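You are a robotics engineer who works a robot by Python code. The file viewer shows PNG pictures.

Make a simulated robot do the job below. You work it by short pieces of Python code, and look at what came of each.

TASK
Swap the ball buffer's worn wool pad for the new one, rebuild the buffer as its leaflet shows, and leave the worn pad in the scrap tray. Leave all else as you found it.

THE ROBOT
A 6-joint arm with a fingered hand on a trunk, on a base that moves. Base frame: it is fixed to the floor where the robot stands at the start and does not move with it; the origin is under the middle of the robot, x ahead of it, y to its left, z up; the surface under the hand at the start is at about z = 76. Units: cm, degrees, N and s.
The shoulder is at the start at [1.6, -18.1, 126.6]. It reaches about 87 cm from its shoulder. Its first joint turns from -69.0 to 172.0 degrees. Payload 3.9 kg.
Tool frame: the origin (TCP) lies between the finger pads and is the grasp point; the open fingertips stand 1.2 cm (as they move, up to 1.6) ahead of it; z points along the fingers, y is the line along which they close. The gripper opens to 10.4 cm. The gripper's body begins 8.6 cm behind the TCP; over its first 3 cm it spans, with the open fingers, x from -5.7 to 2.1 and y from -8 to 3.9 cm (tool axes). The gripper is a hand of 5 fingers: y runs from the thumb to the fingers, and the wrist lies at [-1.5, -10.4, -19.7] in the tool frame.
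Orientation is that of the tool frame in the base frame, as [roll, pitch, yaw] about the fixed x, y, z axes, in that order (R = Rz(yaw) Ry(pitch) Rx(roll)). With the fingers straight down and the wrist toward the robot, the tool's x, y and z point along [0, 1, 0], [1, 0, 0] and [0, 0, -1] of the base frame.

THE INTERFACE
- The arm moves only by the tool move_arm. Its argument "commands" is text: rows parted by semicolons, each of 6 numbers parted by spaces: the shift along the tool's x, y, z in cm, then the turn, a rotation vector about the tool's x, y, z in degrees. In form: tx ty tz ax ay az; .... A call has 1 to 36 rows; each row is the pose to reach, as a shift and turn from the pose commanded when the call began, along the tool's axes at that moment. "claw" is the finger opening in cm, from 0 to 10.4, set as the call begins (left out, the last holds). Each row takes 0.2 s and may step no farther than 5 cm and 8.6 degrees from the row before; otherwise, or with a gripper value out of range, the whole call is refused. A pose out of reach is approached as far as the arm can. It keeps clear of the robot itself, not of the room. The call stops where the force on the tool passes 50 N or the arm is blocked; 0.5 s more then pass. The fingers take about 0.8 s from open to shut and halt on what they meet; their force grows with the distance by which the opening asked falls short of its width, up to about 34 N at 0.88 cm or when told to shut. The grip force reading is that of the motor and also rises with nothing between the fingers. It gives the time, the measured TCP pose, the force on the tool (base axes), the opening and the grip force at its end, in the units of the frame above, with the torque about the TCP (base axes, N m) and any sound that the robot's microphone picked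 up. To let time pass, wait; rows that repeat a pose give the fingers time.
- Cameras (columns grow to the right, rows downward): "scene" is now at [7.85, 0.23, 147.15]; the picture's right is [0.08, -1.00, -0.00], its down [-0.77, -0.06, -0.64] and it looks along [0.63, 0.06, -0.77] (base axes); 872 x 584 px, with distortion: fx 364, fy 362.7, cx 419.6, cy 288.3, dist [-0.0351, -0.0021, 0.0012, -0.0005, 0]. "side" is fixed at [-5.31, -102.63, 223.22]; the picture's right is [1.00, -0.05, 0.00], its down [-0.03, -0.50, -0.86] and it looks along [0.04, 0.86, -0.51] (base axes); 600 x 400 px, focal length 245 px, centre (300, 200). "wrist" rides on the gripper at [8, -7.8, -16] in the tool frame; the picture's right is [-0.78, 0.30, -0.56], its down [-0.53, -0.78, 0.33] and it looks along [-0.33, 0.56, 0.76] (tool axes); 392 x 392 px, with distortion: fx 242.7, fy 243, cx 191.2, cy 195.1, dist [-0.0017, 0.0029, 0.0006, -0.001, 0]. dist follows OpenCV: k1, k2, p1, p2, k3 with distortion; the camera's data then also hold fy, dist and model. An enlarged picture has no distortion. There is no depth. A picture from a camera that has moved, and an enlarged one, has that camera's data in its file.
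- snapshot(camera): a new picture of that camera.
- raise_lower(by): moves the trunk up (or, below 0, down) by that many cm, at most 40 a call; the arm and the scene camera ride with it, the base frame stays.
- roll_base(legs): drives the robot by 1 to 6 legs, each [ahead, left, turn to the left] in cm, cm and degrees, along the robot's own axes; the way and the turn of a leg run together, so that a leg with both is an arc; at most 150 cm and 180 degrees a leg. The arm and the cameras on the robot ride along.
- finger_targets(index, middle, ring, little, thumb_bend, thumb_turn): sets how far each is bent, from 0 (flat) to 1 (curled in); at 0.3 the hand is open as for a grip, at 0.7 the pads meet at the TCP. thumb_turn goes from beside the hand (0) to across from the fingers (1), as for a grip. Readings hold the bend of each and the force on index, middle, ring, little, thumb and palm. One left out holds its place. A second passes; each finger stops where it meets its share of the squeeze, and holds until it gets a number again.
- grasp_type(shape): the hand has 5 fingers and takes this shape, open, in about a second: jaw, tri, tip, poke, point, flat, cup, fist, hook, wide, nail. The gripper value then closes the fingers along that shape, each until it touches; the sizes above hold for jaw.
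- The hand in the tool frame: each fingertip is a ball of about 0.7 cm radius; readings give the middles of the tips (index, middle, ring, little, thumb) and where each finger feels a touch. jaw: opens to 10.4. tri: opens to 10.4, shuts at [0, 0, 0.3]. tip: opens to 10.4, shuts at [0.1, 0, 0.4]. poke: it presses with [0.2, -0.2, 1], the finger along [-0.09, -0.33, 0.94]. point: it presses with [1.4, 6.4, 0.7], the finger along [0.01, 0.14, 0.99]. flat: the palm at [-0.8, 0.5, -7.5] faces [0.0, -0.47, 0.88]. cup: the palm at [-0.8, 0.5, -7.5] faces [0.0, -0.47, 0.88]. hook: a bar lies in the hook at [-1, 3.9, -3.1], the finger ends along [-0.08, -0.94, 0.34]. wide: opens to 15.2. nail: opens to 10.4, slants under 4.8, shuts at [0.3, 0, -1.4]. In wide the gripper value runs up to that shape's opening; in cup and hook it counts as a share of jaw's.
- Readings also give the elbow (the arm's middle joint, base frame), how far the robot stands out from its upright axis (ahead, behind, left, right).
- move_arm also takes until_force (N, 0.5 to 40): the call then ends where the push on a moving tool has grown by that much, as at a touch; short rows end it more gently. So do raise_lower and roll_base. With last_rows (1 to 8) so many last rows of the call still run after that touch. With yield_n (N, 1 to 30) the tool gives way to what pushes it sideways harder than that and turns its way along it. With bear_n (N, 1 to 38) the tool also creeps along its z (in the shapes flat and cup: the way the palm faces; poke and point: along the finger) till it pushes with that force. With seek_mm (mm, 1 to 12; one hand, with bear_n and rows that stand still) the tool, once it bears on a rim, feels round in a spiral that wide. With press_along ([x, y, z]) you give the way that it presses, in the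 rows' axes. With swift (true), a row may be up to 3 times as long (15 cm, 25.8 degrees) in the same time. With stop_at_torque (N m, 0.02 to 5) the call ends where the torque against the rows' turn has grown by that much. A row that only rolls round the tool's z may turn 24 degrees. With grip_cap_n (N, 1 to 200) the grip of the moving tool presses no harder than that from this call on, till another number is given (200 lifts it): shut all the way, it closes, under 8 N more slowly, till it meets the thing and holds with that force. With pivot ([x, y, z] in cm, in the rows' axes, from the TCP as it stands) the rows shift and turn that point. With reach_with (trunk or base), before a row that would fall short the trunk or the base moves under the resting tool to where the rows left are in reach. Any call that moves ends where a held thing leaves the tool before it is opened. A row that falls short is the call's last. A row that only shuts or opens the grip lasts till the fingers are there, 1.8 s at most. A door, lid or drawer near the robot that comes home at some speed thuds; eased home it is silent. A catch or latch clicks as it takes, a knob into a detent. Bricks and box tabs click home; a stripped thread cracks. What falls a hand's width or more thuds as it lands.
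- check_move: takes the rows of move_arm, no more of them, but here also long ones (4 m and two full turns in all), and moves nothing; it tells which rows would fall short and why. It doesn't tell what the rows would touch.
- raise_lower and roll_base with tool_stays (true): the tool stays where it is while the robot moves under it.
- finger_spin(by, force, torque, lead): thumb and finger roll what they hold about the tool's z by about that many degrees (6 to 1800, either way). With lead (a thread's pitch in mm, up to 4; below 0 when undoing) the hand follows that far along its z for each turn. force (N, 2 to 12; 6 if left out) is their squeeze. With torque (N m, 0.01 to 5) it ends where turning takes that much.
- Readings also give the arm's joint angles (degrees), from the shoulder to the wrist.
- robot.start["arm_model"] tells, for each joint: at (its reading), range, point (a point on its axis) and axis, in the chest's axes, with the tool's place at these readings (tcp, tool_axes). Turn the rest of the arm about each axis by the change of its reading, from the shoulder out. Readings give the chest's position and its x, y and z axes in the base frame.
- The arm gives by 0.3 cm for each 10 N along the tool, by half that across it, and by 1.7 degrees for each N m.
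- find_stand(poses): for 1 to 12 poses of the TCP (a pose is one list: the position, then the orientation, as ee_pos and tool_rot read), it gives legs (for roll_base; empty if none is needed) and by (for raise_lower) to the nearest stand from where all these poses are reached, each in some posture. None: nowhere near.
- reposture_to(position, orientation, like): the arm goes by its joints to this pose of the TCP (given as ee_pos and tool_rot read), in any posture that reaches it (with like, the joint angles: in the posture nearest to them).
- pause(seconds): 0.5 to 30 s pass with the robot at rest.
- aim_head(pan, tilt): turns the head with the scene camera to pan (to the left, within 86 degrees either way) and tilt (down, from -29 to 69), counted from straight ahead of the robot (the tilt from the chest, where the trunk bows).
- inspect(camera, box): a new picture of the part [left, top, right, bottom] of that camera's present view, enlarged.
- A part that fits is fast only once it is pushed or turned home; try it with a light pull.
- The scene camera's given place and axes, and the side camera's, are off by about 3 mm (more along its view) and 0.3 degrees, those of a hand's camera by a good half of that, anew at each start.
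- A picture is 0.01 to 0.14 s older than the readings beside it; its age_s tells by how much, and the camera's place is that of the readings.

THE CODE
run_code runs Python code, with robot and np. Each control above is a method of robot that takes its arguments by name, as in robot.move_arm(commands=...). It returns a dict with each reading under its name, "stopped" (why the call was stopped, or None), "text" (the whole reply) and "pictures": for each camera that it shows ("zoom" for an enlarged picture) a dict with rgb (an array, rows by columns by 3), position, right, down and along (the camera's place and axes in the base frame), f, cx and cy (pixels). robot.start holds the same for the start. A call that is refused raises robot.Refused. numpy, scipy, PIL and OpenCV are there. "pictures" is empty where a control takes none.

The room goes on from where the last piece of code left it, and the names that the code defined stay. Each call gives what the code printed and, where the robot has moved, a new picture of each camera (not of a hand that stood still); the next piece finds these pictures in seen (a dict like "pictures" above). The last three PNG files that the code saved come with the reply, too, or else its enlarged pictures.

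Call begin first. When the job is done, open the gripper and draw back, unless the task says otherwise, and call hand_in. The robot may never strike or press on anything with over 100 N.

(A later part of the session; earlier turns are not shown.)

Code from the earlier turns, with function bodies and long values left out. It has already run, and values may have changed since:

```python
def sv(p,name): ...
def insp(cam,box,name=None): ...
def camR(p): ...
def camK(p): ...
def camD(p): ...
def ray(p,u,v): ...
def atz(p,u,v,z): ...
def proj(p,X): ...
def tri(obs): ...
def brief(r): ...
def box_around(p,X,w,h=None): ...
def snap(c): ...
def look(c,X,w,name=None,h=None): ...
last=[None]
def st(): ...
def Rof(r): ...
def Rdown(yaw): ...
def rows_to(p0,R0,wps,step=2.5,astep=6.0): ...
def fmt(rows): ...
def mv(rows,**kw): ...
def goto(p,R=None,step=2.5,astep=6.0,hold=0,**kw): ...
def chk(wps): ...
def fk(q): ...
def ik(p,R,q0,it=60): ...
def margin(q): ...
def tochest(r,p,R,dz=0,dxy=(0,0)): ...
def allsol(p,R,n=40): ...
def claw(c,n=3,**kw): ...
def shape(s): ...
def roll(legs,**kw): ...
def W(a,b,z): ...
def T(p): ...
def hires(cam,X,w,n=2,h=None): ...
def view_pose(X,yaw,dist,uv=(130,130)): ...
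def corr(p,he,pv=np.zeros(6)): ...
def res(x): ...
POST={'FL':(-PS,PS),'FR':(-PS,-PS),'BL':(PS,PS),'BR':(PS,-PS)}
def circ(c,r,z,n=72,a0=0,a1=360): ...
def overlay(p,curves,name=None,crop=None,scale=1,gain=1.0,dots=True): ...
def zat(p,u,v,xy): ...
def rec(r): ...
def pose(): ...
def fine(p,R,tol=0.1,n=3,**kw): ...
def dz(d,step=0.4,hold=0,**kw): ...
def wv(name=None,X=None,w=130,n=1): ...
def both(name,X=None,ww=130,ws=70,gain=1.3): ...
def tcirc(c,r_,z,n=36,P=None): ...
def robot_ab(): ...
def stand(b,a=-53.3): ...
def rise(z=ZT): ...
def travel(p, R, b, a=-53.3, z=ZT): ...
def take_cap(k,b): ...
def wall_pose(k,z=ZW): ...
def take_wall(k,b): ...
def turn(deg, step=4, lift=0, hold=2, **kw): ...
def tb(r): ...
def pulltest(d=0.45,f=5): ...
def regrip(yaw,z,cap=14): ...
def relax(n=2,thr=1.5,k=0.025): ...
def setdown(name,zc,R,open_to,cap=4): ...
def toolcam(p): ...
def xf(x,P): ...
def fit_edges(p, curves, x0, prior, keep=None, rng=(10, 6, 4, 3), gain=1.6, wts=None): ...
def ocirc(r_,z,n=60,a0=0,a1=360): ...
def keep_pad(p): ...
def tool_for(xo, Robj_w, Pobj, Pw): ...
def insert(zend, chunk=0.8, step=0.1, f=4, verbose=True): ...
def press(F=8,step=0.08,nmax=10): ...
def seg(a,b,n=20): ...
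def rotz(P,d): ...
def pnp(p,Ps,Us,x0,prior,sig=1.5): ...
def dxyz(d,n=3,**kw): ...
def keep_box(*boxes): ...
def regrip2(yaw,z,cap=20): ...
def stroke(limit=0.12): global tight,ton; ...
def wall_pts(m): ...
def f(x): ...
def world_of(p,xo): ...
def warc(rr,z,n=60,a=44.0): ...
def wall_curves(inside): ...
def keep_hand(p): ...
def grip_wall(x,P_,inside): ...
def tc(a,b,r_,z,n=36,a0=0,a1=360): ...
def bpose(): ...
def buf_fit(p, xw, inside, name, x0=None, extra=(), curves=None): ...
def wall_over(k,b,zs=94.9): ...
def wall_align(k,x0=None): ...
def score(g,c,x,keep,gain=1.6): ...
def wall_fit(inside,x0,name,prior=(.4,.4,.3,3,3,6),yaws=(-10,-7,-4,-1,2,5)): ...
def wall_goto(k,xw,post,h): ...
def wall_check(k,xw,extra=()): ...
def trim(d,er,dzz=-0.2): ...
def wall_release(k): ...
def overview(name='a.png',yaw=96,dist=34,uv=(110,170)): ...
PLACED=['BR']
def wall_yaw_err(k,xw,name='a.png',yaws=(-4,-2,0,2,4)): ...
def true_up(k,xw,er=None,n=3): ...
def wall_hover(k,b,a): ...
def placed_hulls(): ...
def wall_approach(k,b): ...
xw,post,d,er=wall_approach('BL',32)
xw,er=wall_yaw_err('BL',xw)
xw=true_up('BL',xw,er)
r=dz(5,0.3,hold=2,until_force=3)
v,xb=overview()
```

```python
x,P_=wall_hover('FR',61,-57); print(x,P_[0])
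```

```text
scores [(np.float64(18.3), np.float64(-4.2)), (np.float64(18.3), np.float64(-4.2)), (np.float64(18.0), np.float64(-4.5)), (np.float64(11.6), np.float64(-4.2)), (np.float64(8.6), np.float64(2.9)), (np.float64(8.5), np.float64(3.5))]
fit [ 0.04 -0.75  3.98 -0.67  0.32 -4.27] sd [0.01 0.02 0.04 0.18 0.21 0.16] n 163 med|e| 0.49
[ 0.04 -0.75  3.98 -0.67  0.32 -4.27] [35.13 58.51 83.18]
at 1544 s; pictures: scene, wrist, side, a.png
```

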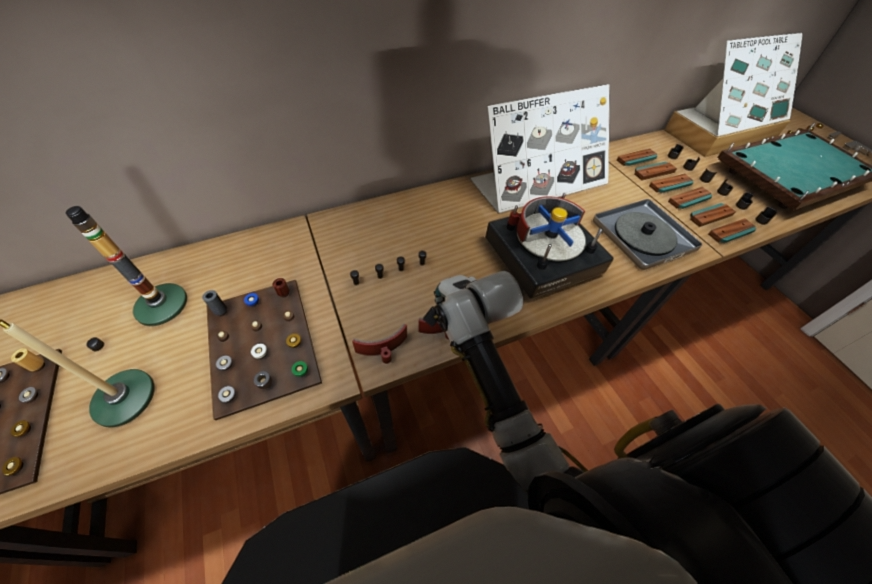

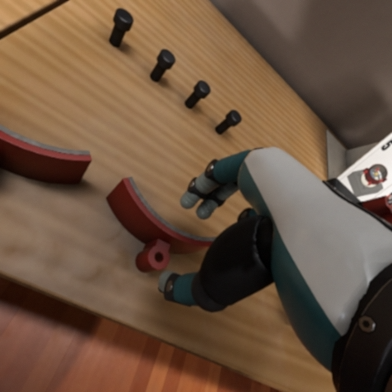

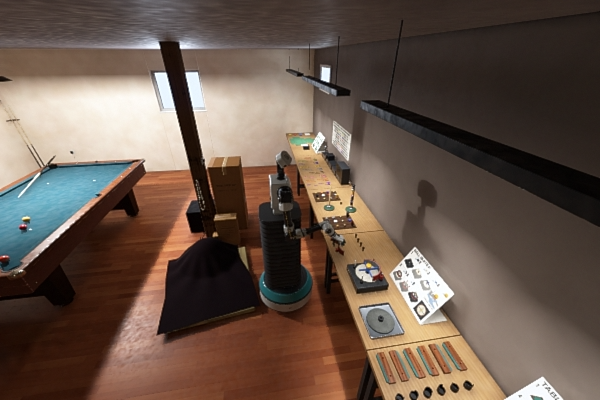

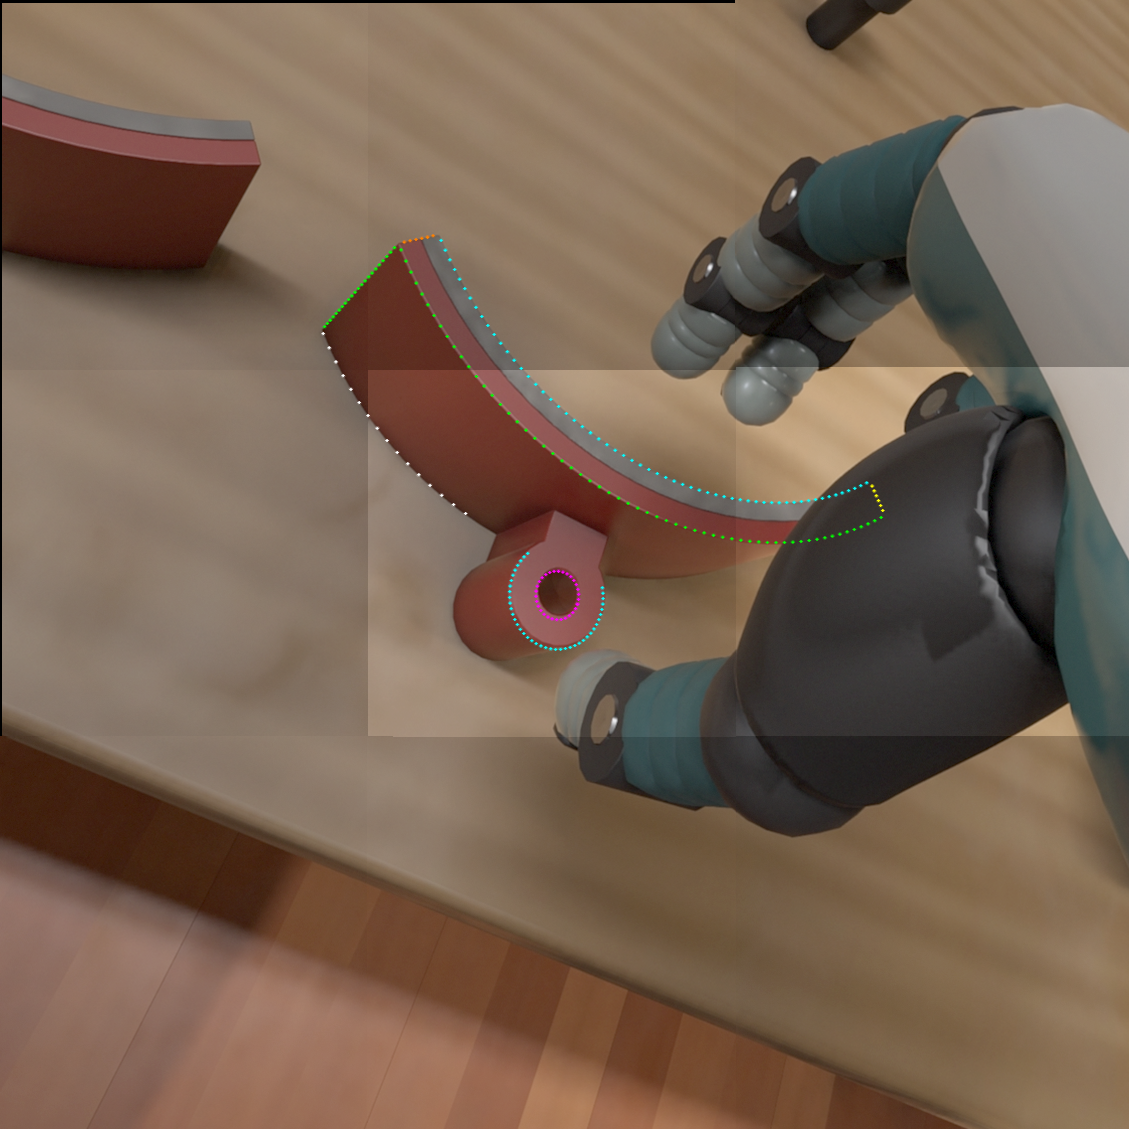

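```python
grip_wall(x,P_,False); st(); xw,pv=wall_fit(False,np.array([0,-0.72,-0.45,0,0,0]),'a.png',yaws=(-8,-5,-2,1,4,7))
```

```text
grip 2.98 [5.9, 6.0, 0.0, 0.0, 11.0, 0.0] [0.13, -0.04, -0.03] [[0.87, 2.16, 0.36], [-0.91, 2.28, 0.45], [-2.52, -0.62, -6.29], [-3.59, -0.71, -6.9], [-0.04, -2.44, 0.29]]
[35.06, 58.7, 82.75] [-179.9, -0.3, 100.2] F [-0.21, -0.2, -0.49] T [-0.01, 0.0, -0.03] gap 2.95 [8.2, 8.4, 0.0, 0.0, 15.6, 0.1] []
scores [(np.float64(19.1), np.float64(-2.1)), (np.float64(19.1), np.float64(-2.2)), (np.float64(13.2), np.float64(0.9)), (np.float64(12.2), np.float64(-5.0)), (np.float64(9.3), np.float64(7.1)), (np.float64(8.5), np.float64(-7.7))]
fit [-0.07 -0.63 -0.56 -0.21 -0.28 -2.15] sd [0.01 0.02 0.03 0.25 0.22 0.2 ] n 113 med|e| 0.49
at 1555 s; pictures: scene, wrist, side, a.png
```

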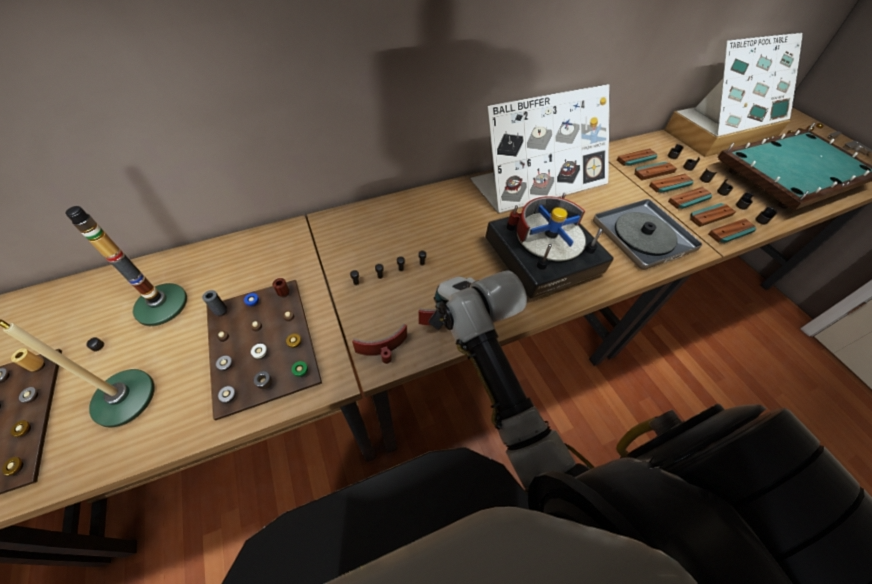

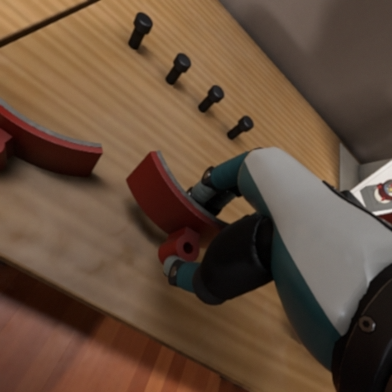

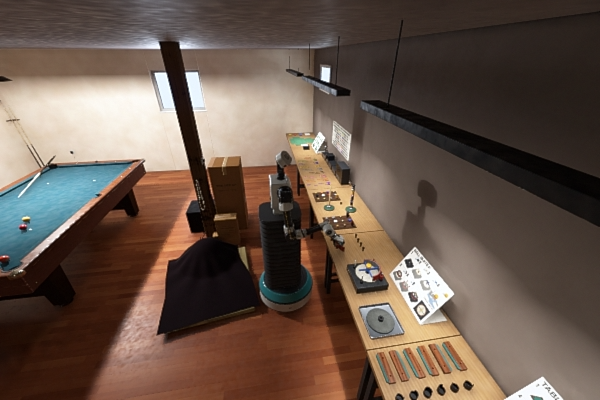

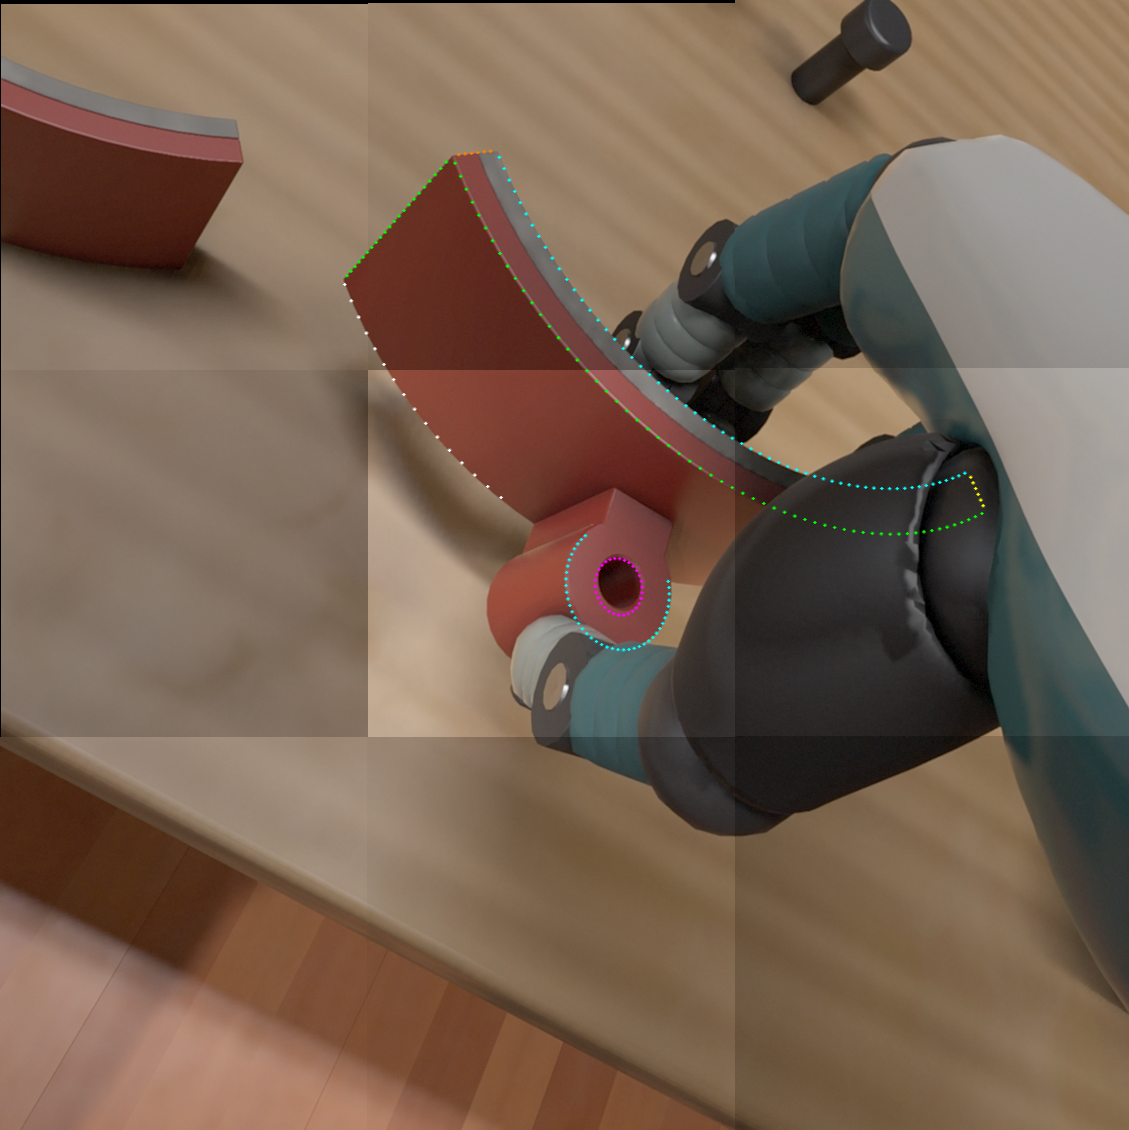

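```python
wall_over('FR',24,95.1)
xw,pv=wall_fit(False,xw,'a.png',yaws=(-4,-2,0,2,4)); pf=hires('wrist',np.array(last[0]['ee_pos'])-[0,0,3],390,3)
xb,P_=buf_fit(pf,xw,False,'b.png',extra=placed_hulls()); post=xf(xb,[POST['FR'][0],POST['FR'][1],2.65])[0]; print(post,pose()[0])
```

```text
scores [(np.float64(18.8), np.float64(-4.8)), (np.float64(18.8), np.float64(-4.8)), (np.float64(15.4), np.float64(-1.5)), (np.float64(15.4), np.float64(-1.5)), (np.float64(13.2), np.float64(-0.8))]
fit [-0.21 -0.72 -0.55 -0.42 -0.01 -4.9 ] sd [0.01 0.02 0.03 0.24 0.21 0.2 ] n 108 med|e| 0.47
fit [51.06 25.65 88.   -0.01  0.01  5.97] sd [0.01 0.01 0.03 0.05 0.05 0.06] n 213 med|e| 0.45
buffer corr [-0.14  0.02  0.   -0.01  0.01 -0.03]
[44.58 17.65 90.65] [45.38 18.11 94.67]
at 1566 s; pictures: scene, wrist, side, a.png, b.png
```

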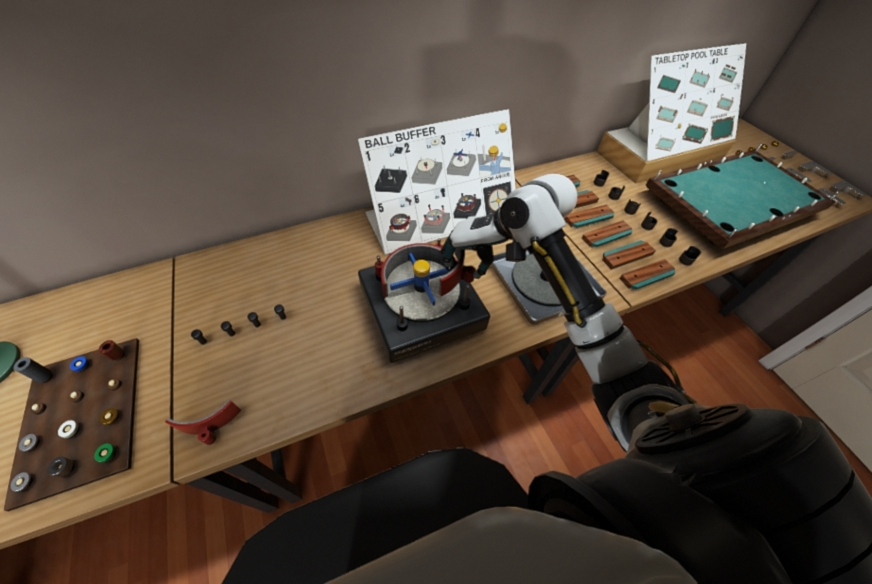

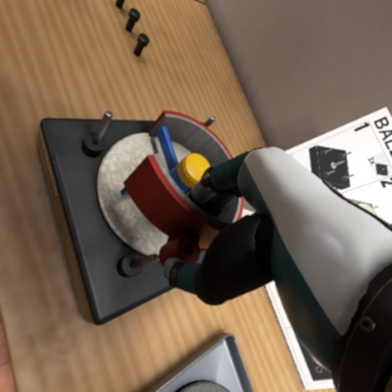

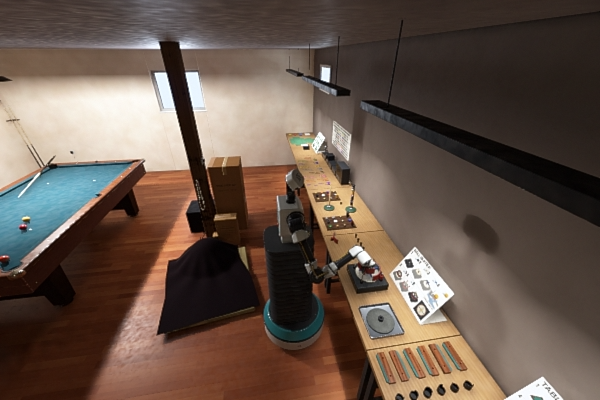

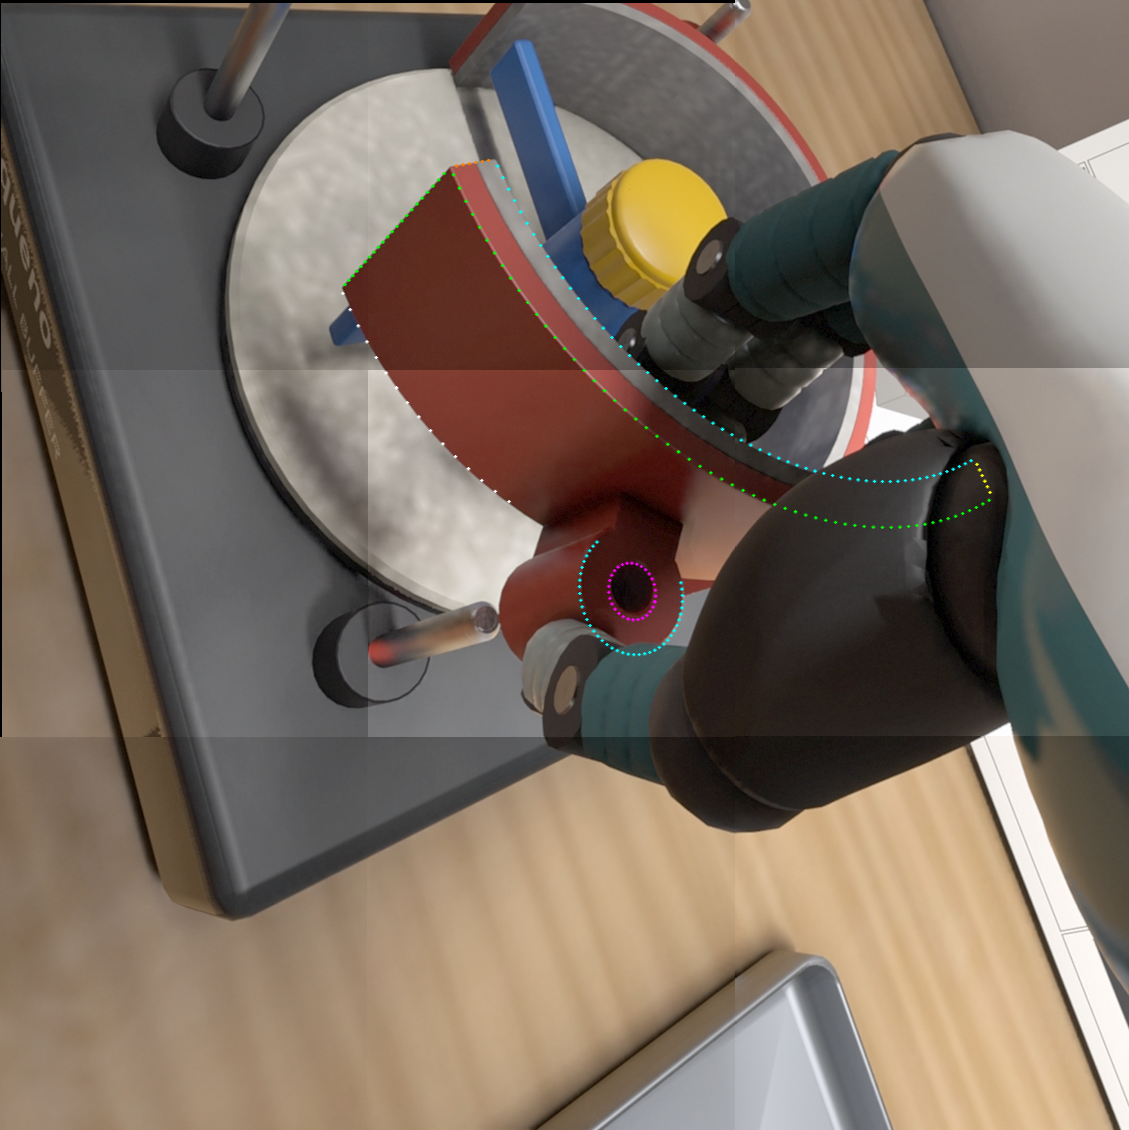

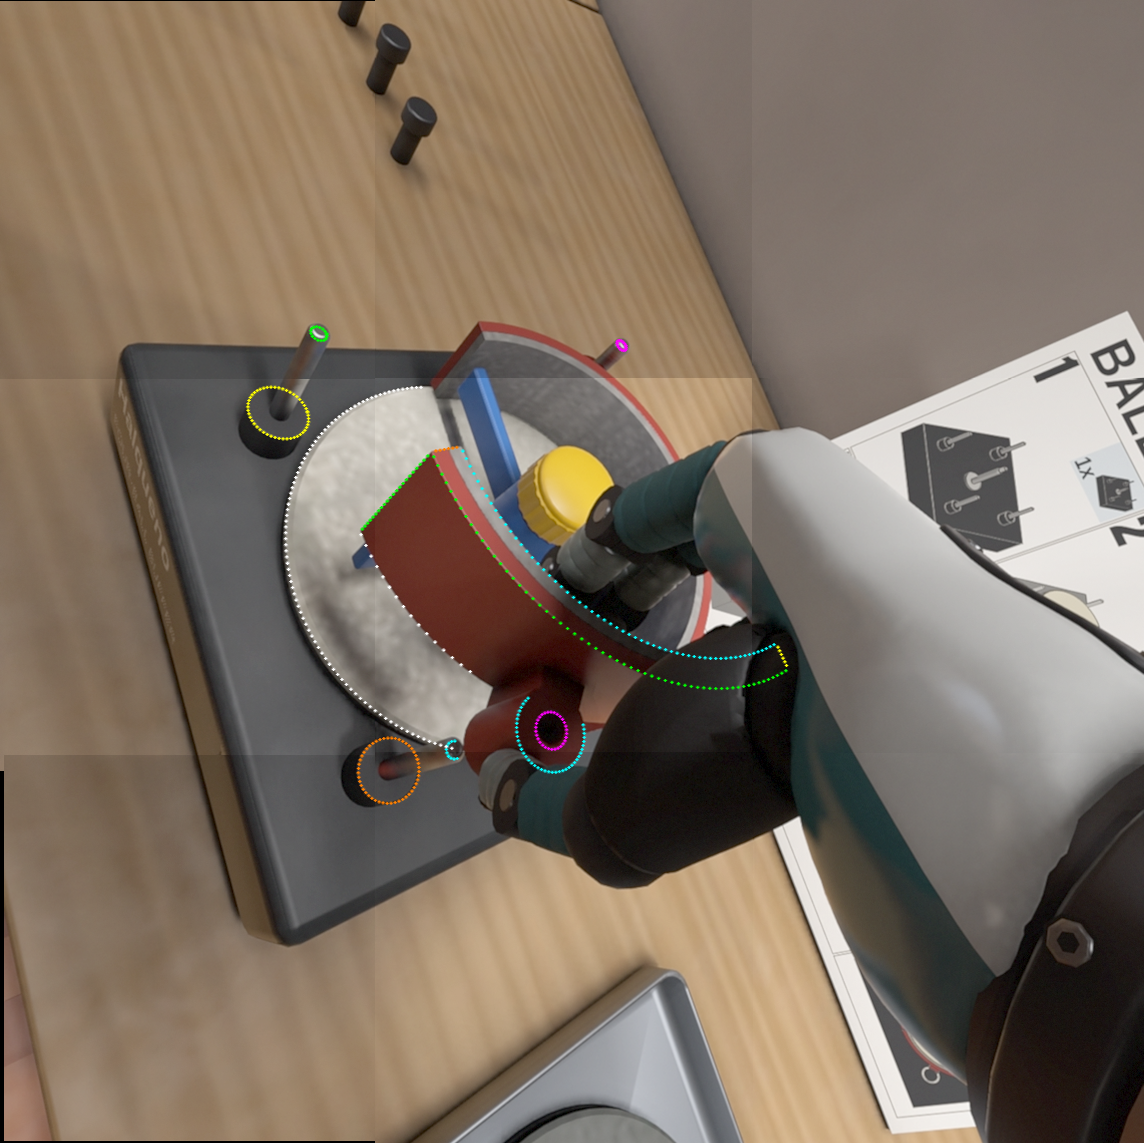

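```python
claw(0,1,grip_cap_n=10); wall_goto('FR',xw,post,0.5); xw,post,d,er=wall_check('FR',xw,placed_hulls()); tb(last[0]); look('scene',W(*POST['FR'],91),70,'c.png')
```

```text
scores [(np.float64(19.2), np.float64(-4.6)), (np.float64(19.2), np.float64(-4.6)), (np.float64(19.2), np.float64(-4.6))]
fit [-0.18 -0.71 -0.55 -0.45  0.16 -4.59] sd [0.01 0.02 0.03 0.24 0.21 0.2 ] n 108 med|e| 0.44
fit [51.05 25.68 87.98 -0.01  0.01  5.89] sd [0.01 0.01 0.03 0.05 0.05 0.08] n 212 med|e| 0.51
buffer corr [-0.15  0.05 -0.02 -0.01  0.01 -0.11]
post [44.56 17.7  90.64] hole bottom [44.61 17.72 91.18] d [-0.05 -0.02 -0.54] rot err (world) [-0.4   0.25  0.42]
[44.92, 18.38, 93.51] [-180.0, 0.1, 136.0] F [0.38, 0.19, -0.18] T [0.03, 0.02, 0.02] gap 2.99 [3.9, 4.6, 0.1, 0.0, 7.8, 0.1] []
at 1569 s; pictures: scene, wrist, side, a.png, b.png, c.png
```

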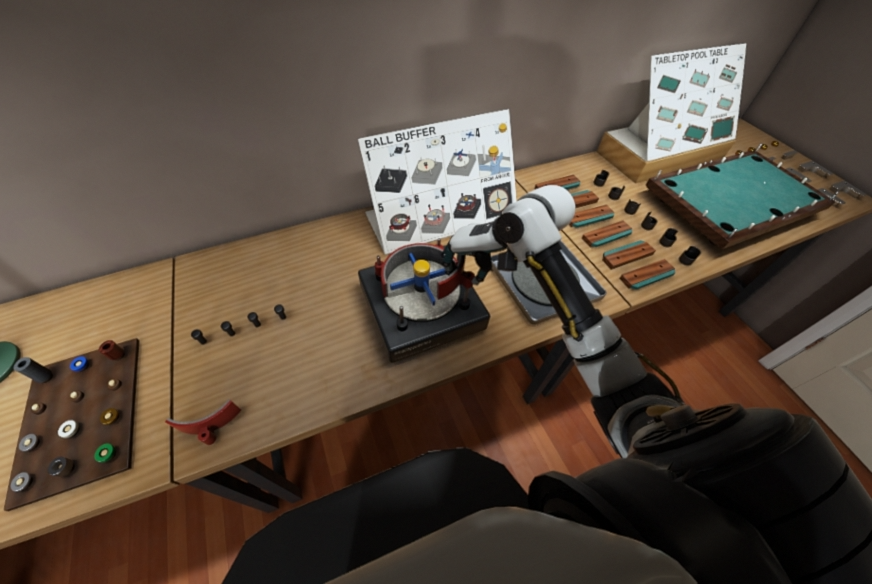

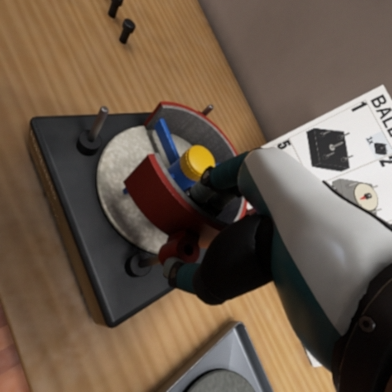

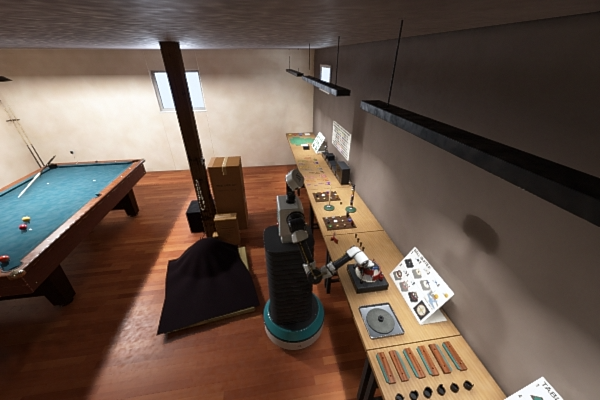

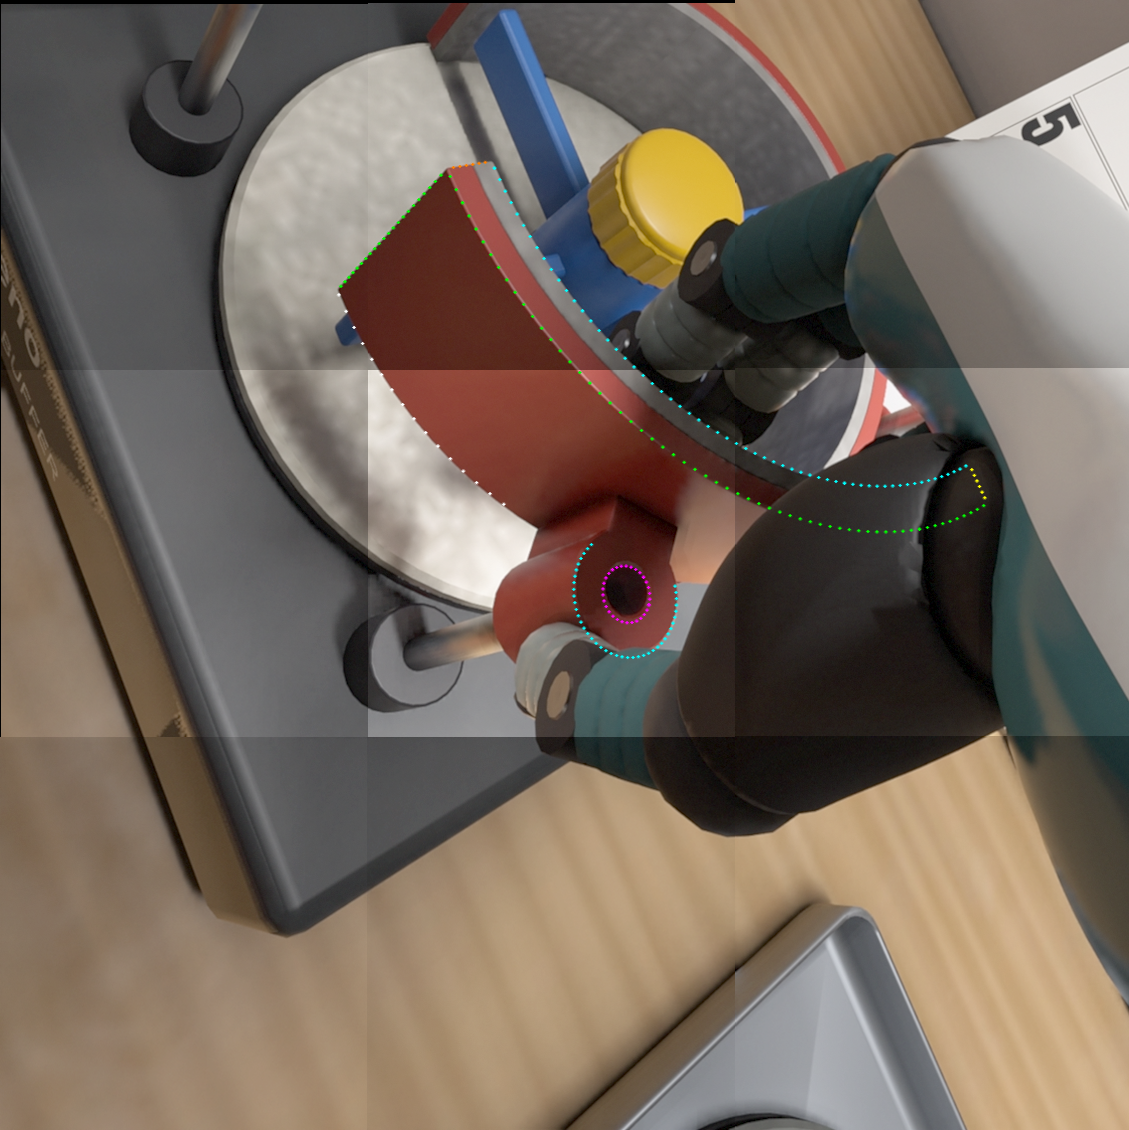

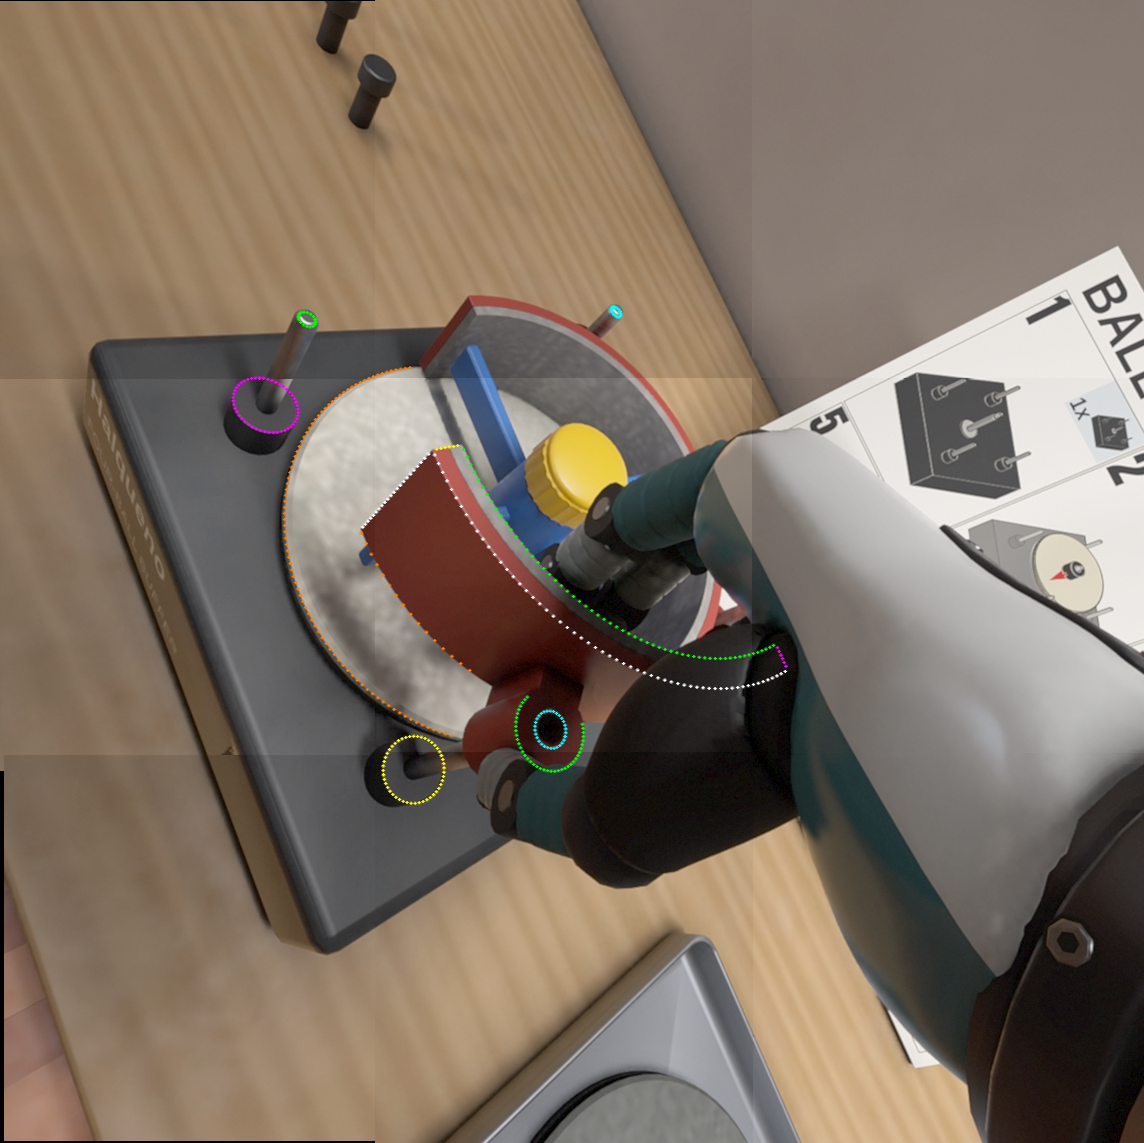

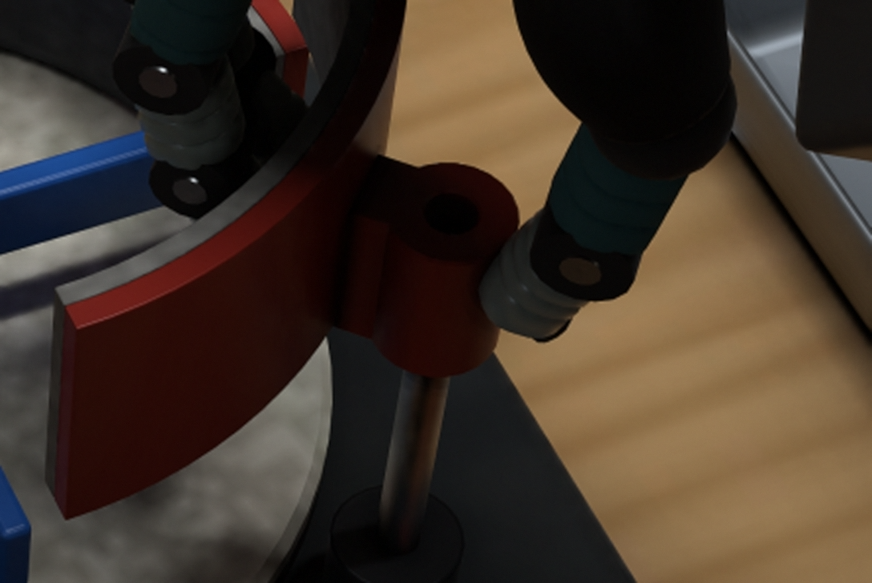

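```python
trim(d*0.6, er*[0,0,1]); r=insert(87.1,f=4); relax(2,thr=1.2); tb(st()); xw,er=wall_yaw_err('FR',xw); look('scene',W(3*0-4,-5,89),100,'c.png')
```

```text
[44.9, 18.27, 92.42] [-180.0, -0.1, 136.1] F [-0.09, -0.07, -0.71] T [-0.02, 0.0, 0.01] gap 3.01 [3.8, 4.7, 0.0, 0.1, 8.0, 0.0] []
[44.99, 18.47, 91.67] [-180.0, -0.1, 136.1] F [0.19, 0.35, -0.81] T [-0.01, -0.03, -0.01] gap 3.01 [3.8, 4.6, 0.0, 0.0, 7.9, 0.0] []
[44.85, 18.26, 90.71] [-180.0, -0.1, 136.1] F [0.75, -0.56, -0.37] T [-0.04, -0.01, 0.03] gap 3.0 [3.6, 5.0, 0.0, 0.0, 8.2, 0.0] []
[45.01, 18.29, 89.99] [-180.0, 0.0, 135.9] F [0.58, 0.44, -0.34] T [0.01, -0.01, -0.01] gap 3.01 [4.2, 5.3, 0.1, 0.0, 8.2, 0.0] []
[44.92, 18.24, 89.22] [-179.7, 0.2, 136.5] F [1.35, 2.02, -0.04] T [0.03, -0.02, 0.04] gap 2.96 [4.3, 5.8, 0.0, 0.1, 7.6, 0.1] []
[44.82, 18.36, 88.43] [-179.6, 0.2, 136.5] F [0.15, -0.43, -0.17] T [0.01, 0.0, 0.01] gap 2.96 [3.5, 4.5, 0.0, 0.1, 8.1, 0.1] []
[44.93, 18.32, 87.6] [-179.6, 0.2, 136.5] F [0.14, -0.51, -0.34] T [-0.01, -0.03, 0.01] gap 2.96 [3.8, 4.5, 0.0, 0.0, 8.1, 0.2] []
STOP stopped in row 7: the force on the tool changed by as much as was asked; the commanded pose now lies on the row's line, as far along as the tool got
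[44.92, 18.29, 87.34] [-179.6, 0.2, 136.5] F [0.1, 0.0, -0.2] T [0.0, 0.0, 0.01] gap 2.96 [3.6, 4.6, 0.0, 0.0, 8.5, 0.0] []
[44.93, 18.29, 87.34] [-179.6, 0.2, 136.5] F [-0.88, -0.28, 1.62] T [0.0, 0.0, -0.01] gap 2.96 [3.6, 4.7, 0.1, 0.0, 8.7, 0.0] []
scores [(np.float64(17.3), np.float64(-5.4)), (np.float64(17.2), np.float64(-5.5)), (np.float64(17.1), np.float64(-5.4)), (np.float64(14.5), np.float64(-1.9)), (np.float64(13.3), np.float64(-8.6))]
fit [-0.2  -0.94 -0.78  1.27  0.73 -5.32] sd [0.01 0.03 0.04 0.27 0.23 0.24] n 97 med|e| 0.8
needs [ 0.86 -1.46 -0.98] sleeve top [-7.62 -7.39 88.14]
at 1590 s; pictures: scene, wrist, side, a.png, c.png
```

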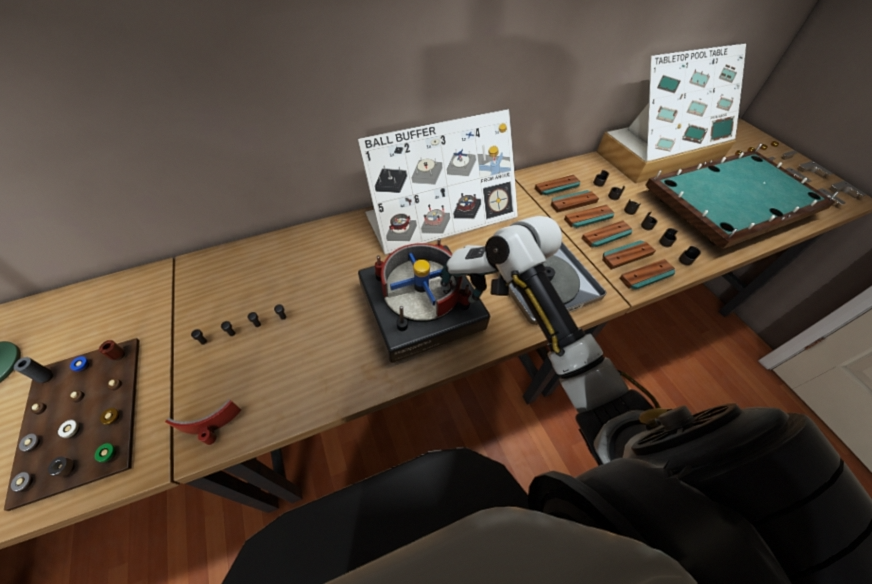

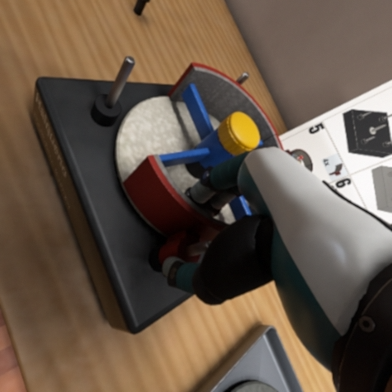

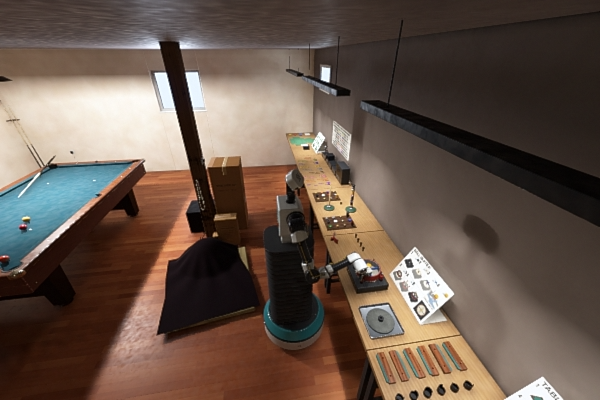

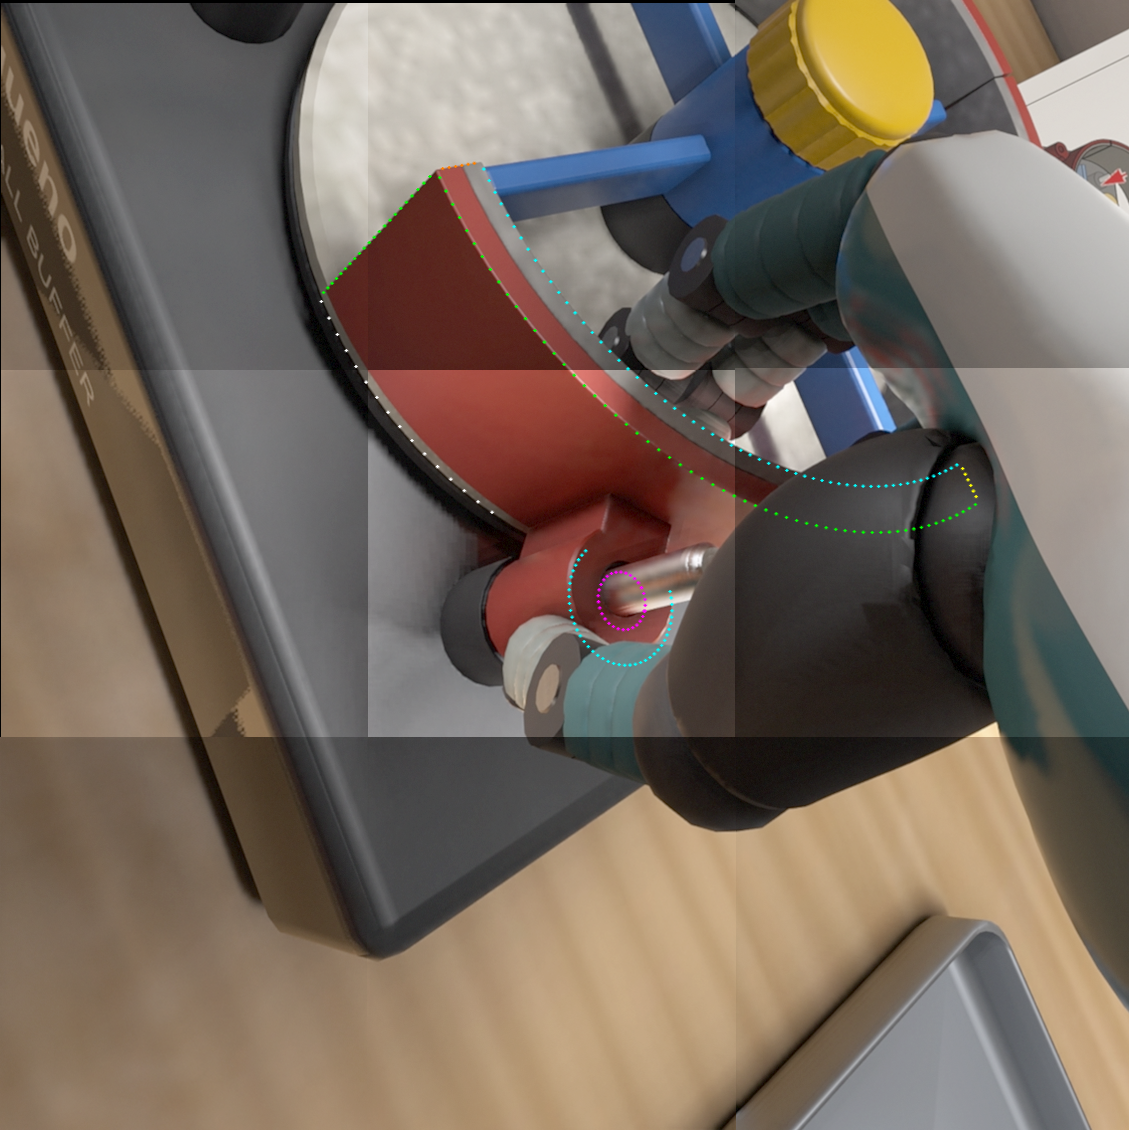

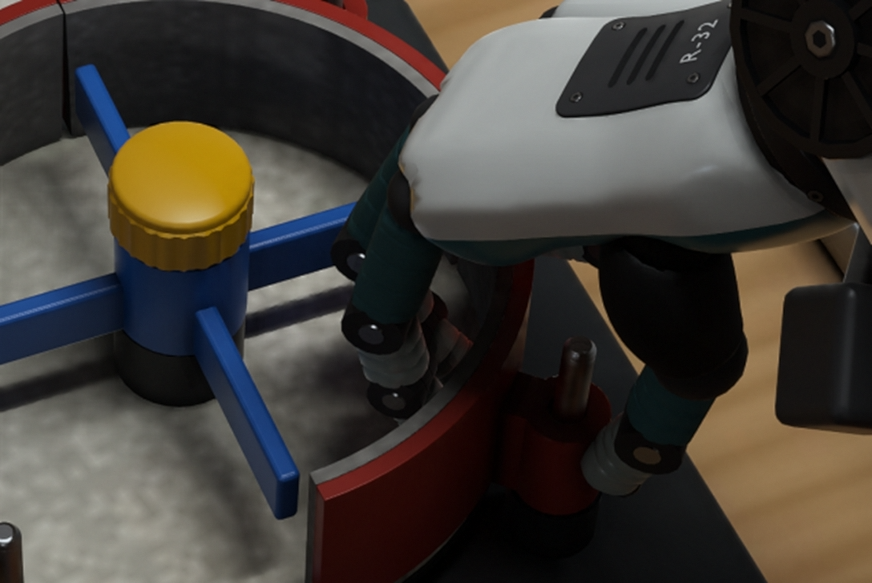

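```python
claw(0,2,grip_cap_n=4); r=claw(4.8,5); tb(r); r=dz(6,0.3,hold=2,until_force=3); assert not r['stopped']; PLACED.append('FR'); v,xb=overview(); print(xb-bpose())
```

```text
[45.04, 18.36, 87.28] [-179.6, 0.2, 136.5] F [-0.25, -0.02, 0.36] T [-0.01, 0.0, 0.03] gap 4.79 [0.1, 0.0, 0.0, 0.0, 0.0, 0.1] []
fit [51.17 25.54 88.11 -0.03 -0.33  5.98] sd [0.01 0.01 0.03 0.08 0.13 0.05] n 106 med|e| 0.67
[-0.03 -0.09  0.11 -0.03 -0.33 -0.02]
at 1601 s; pictures: scene, wrist, side, a.png
```

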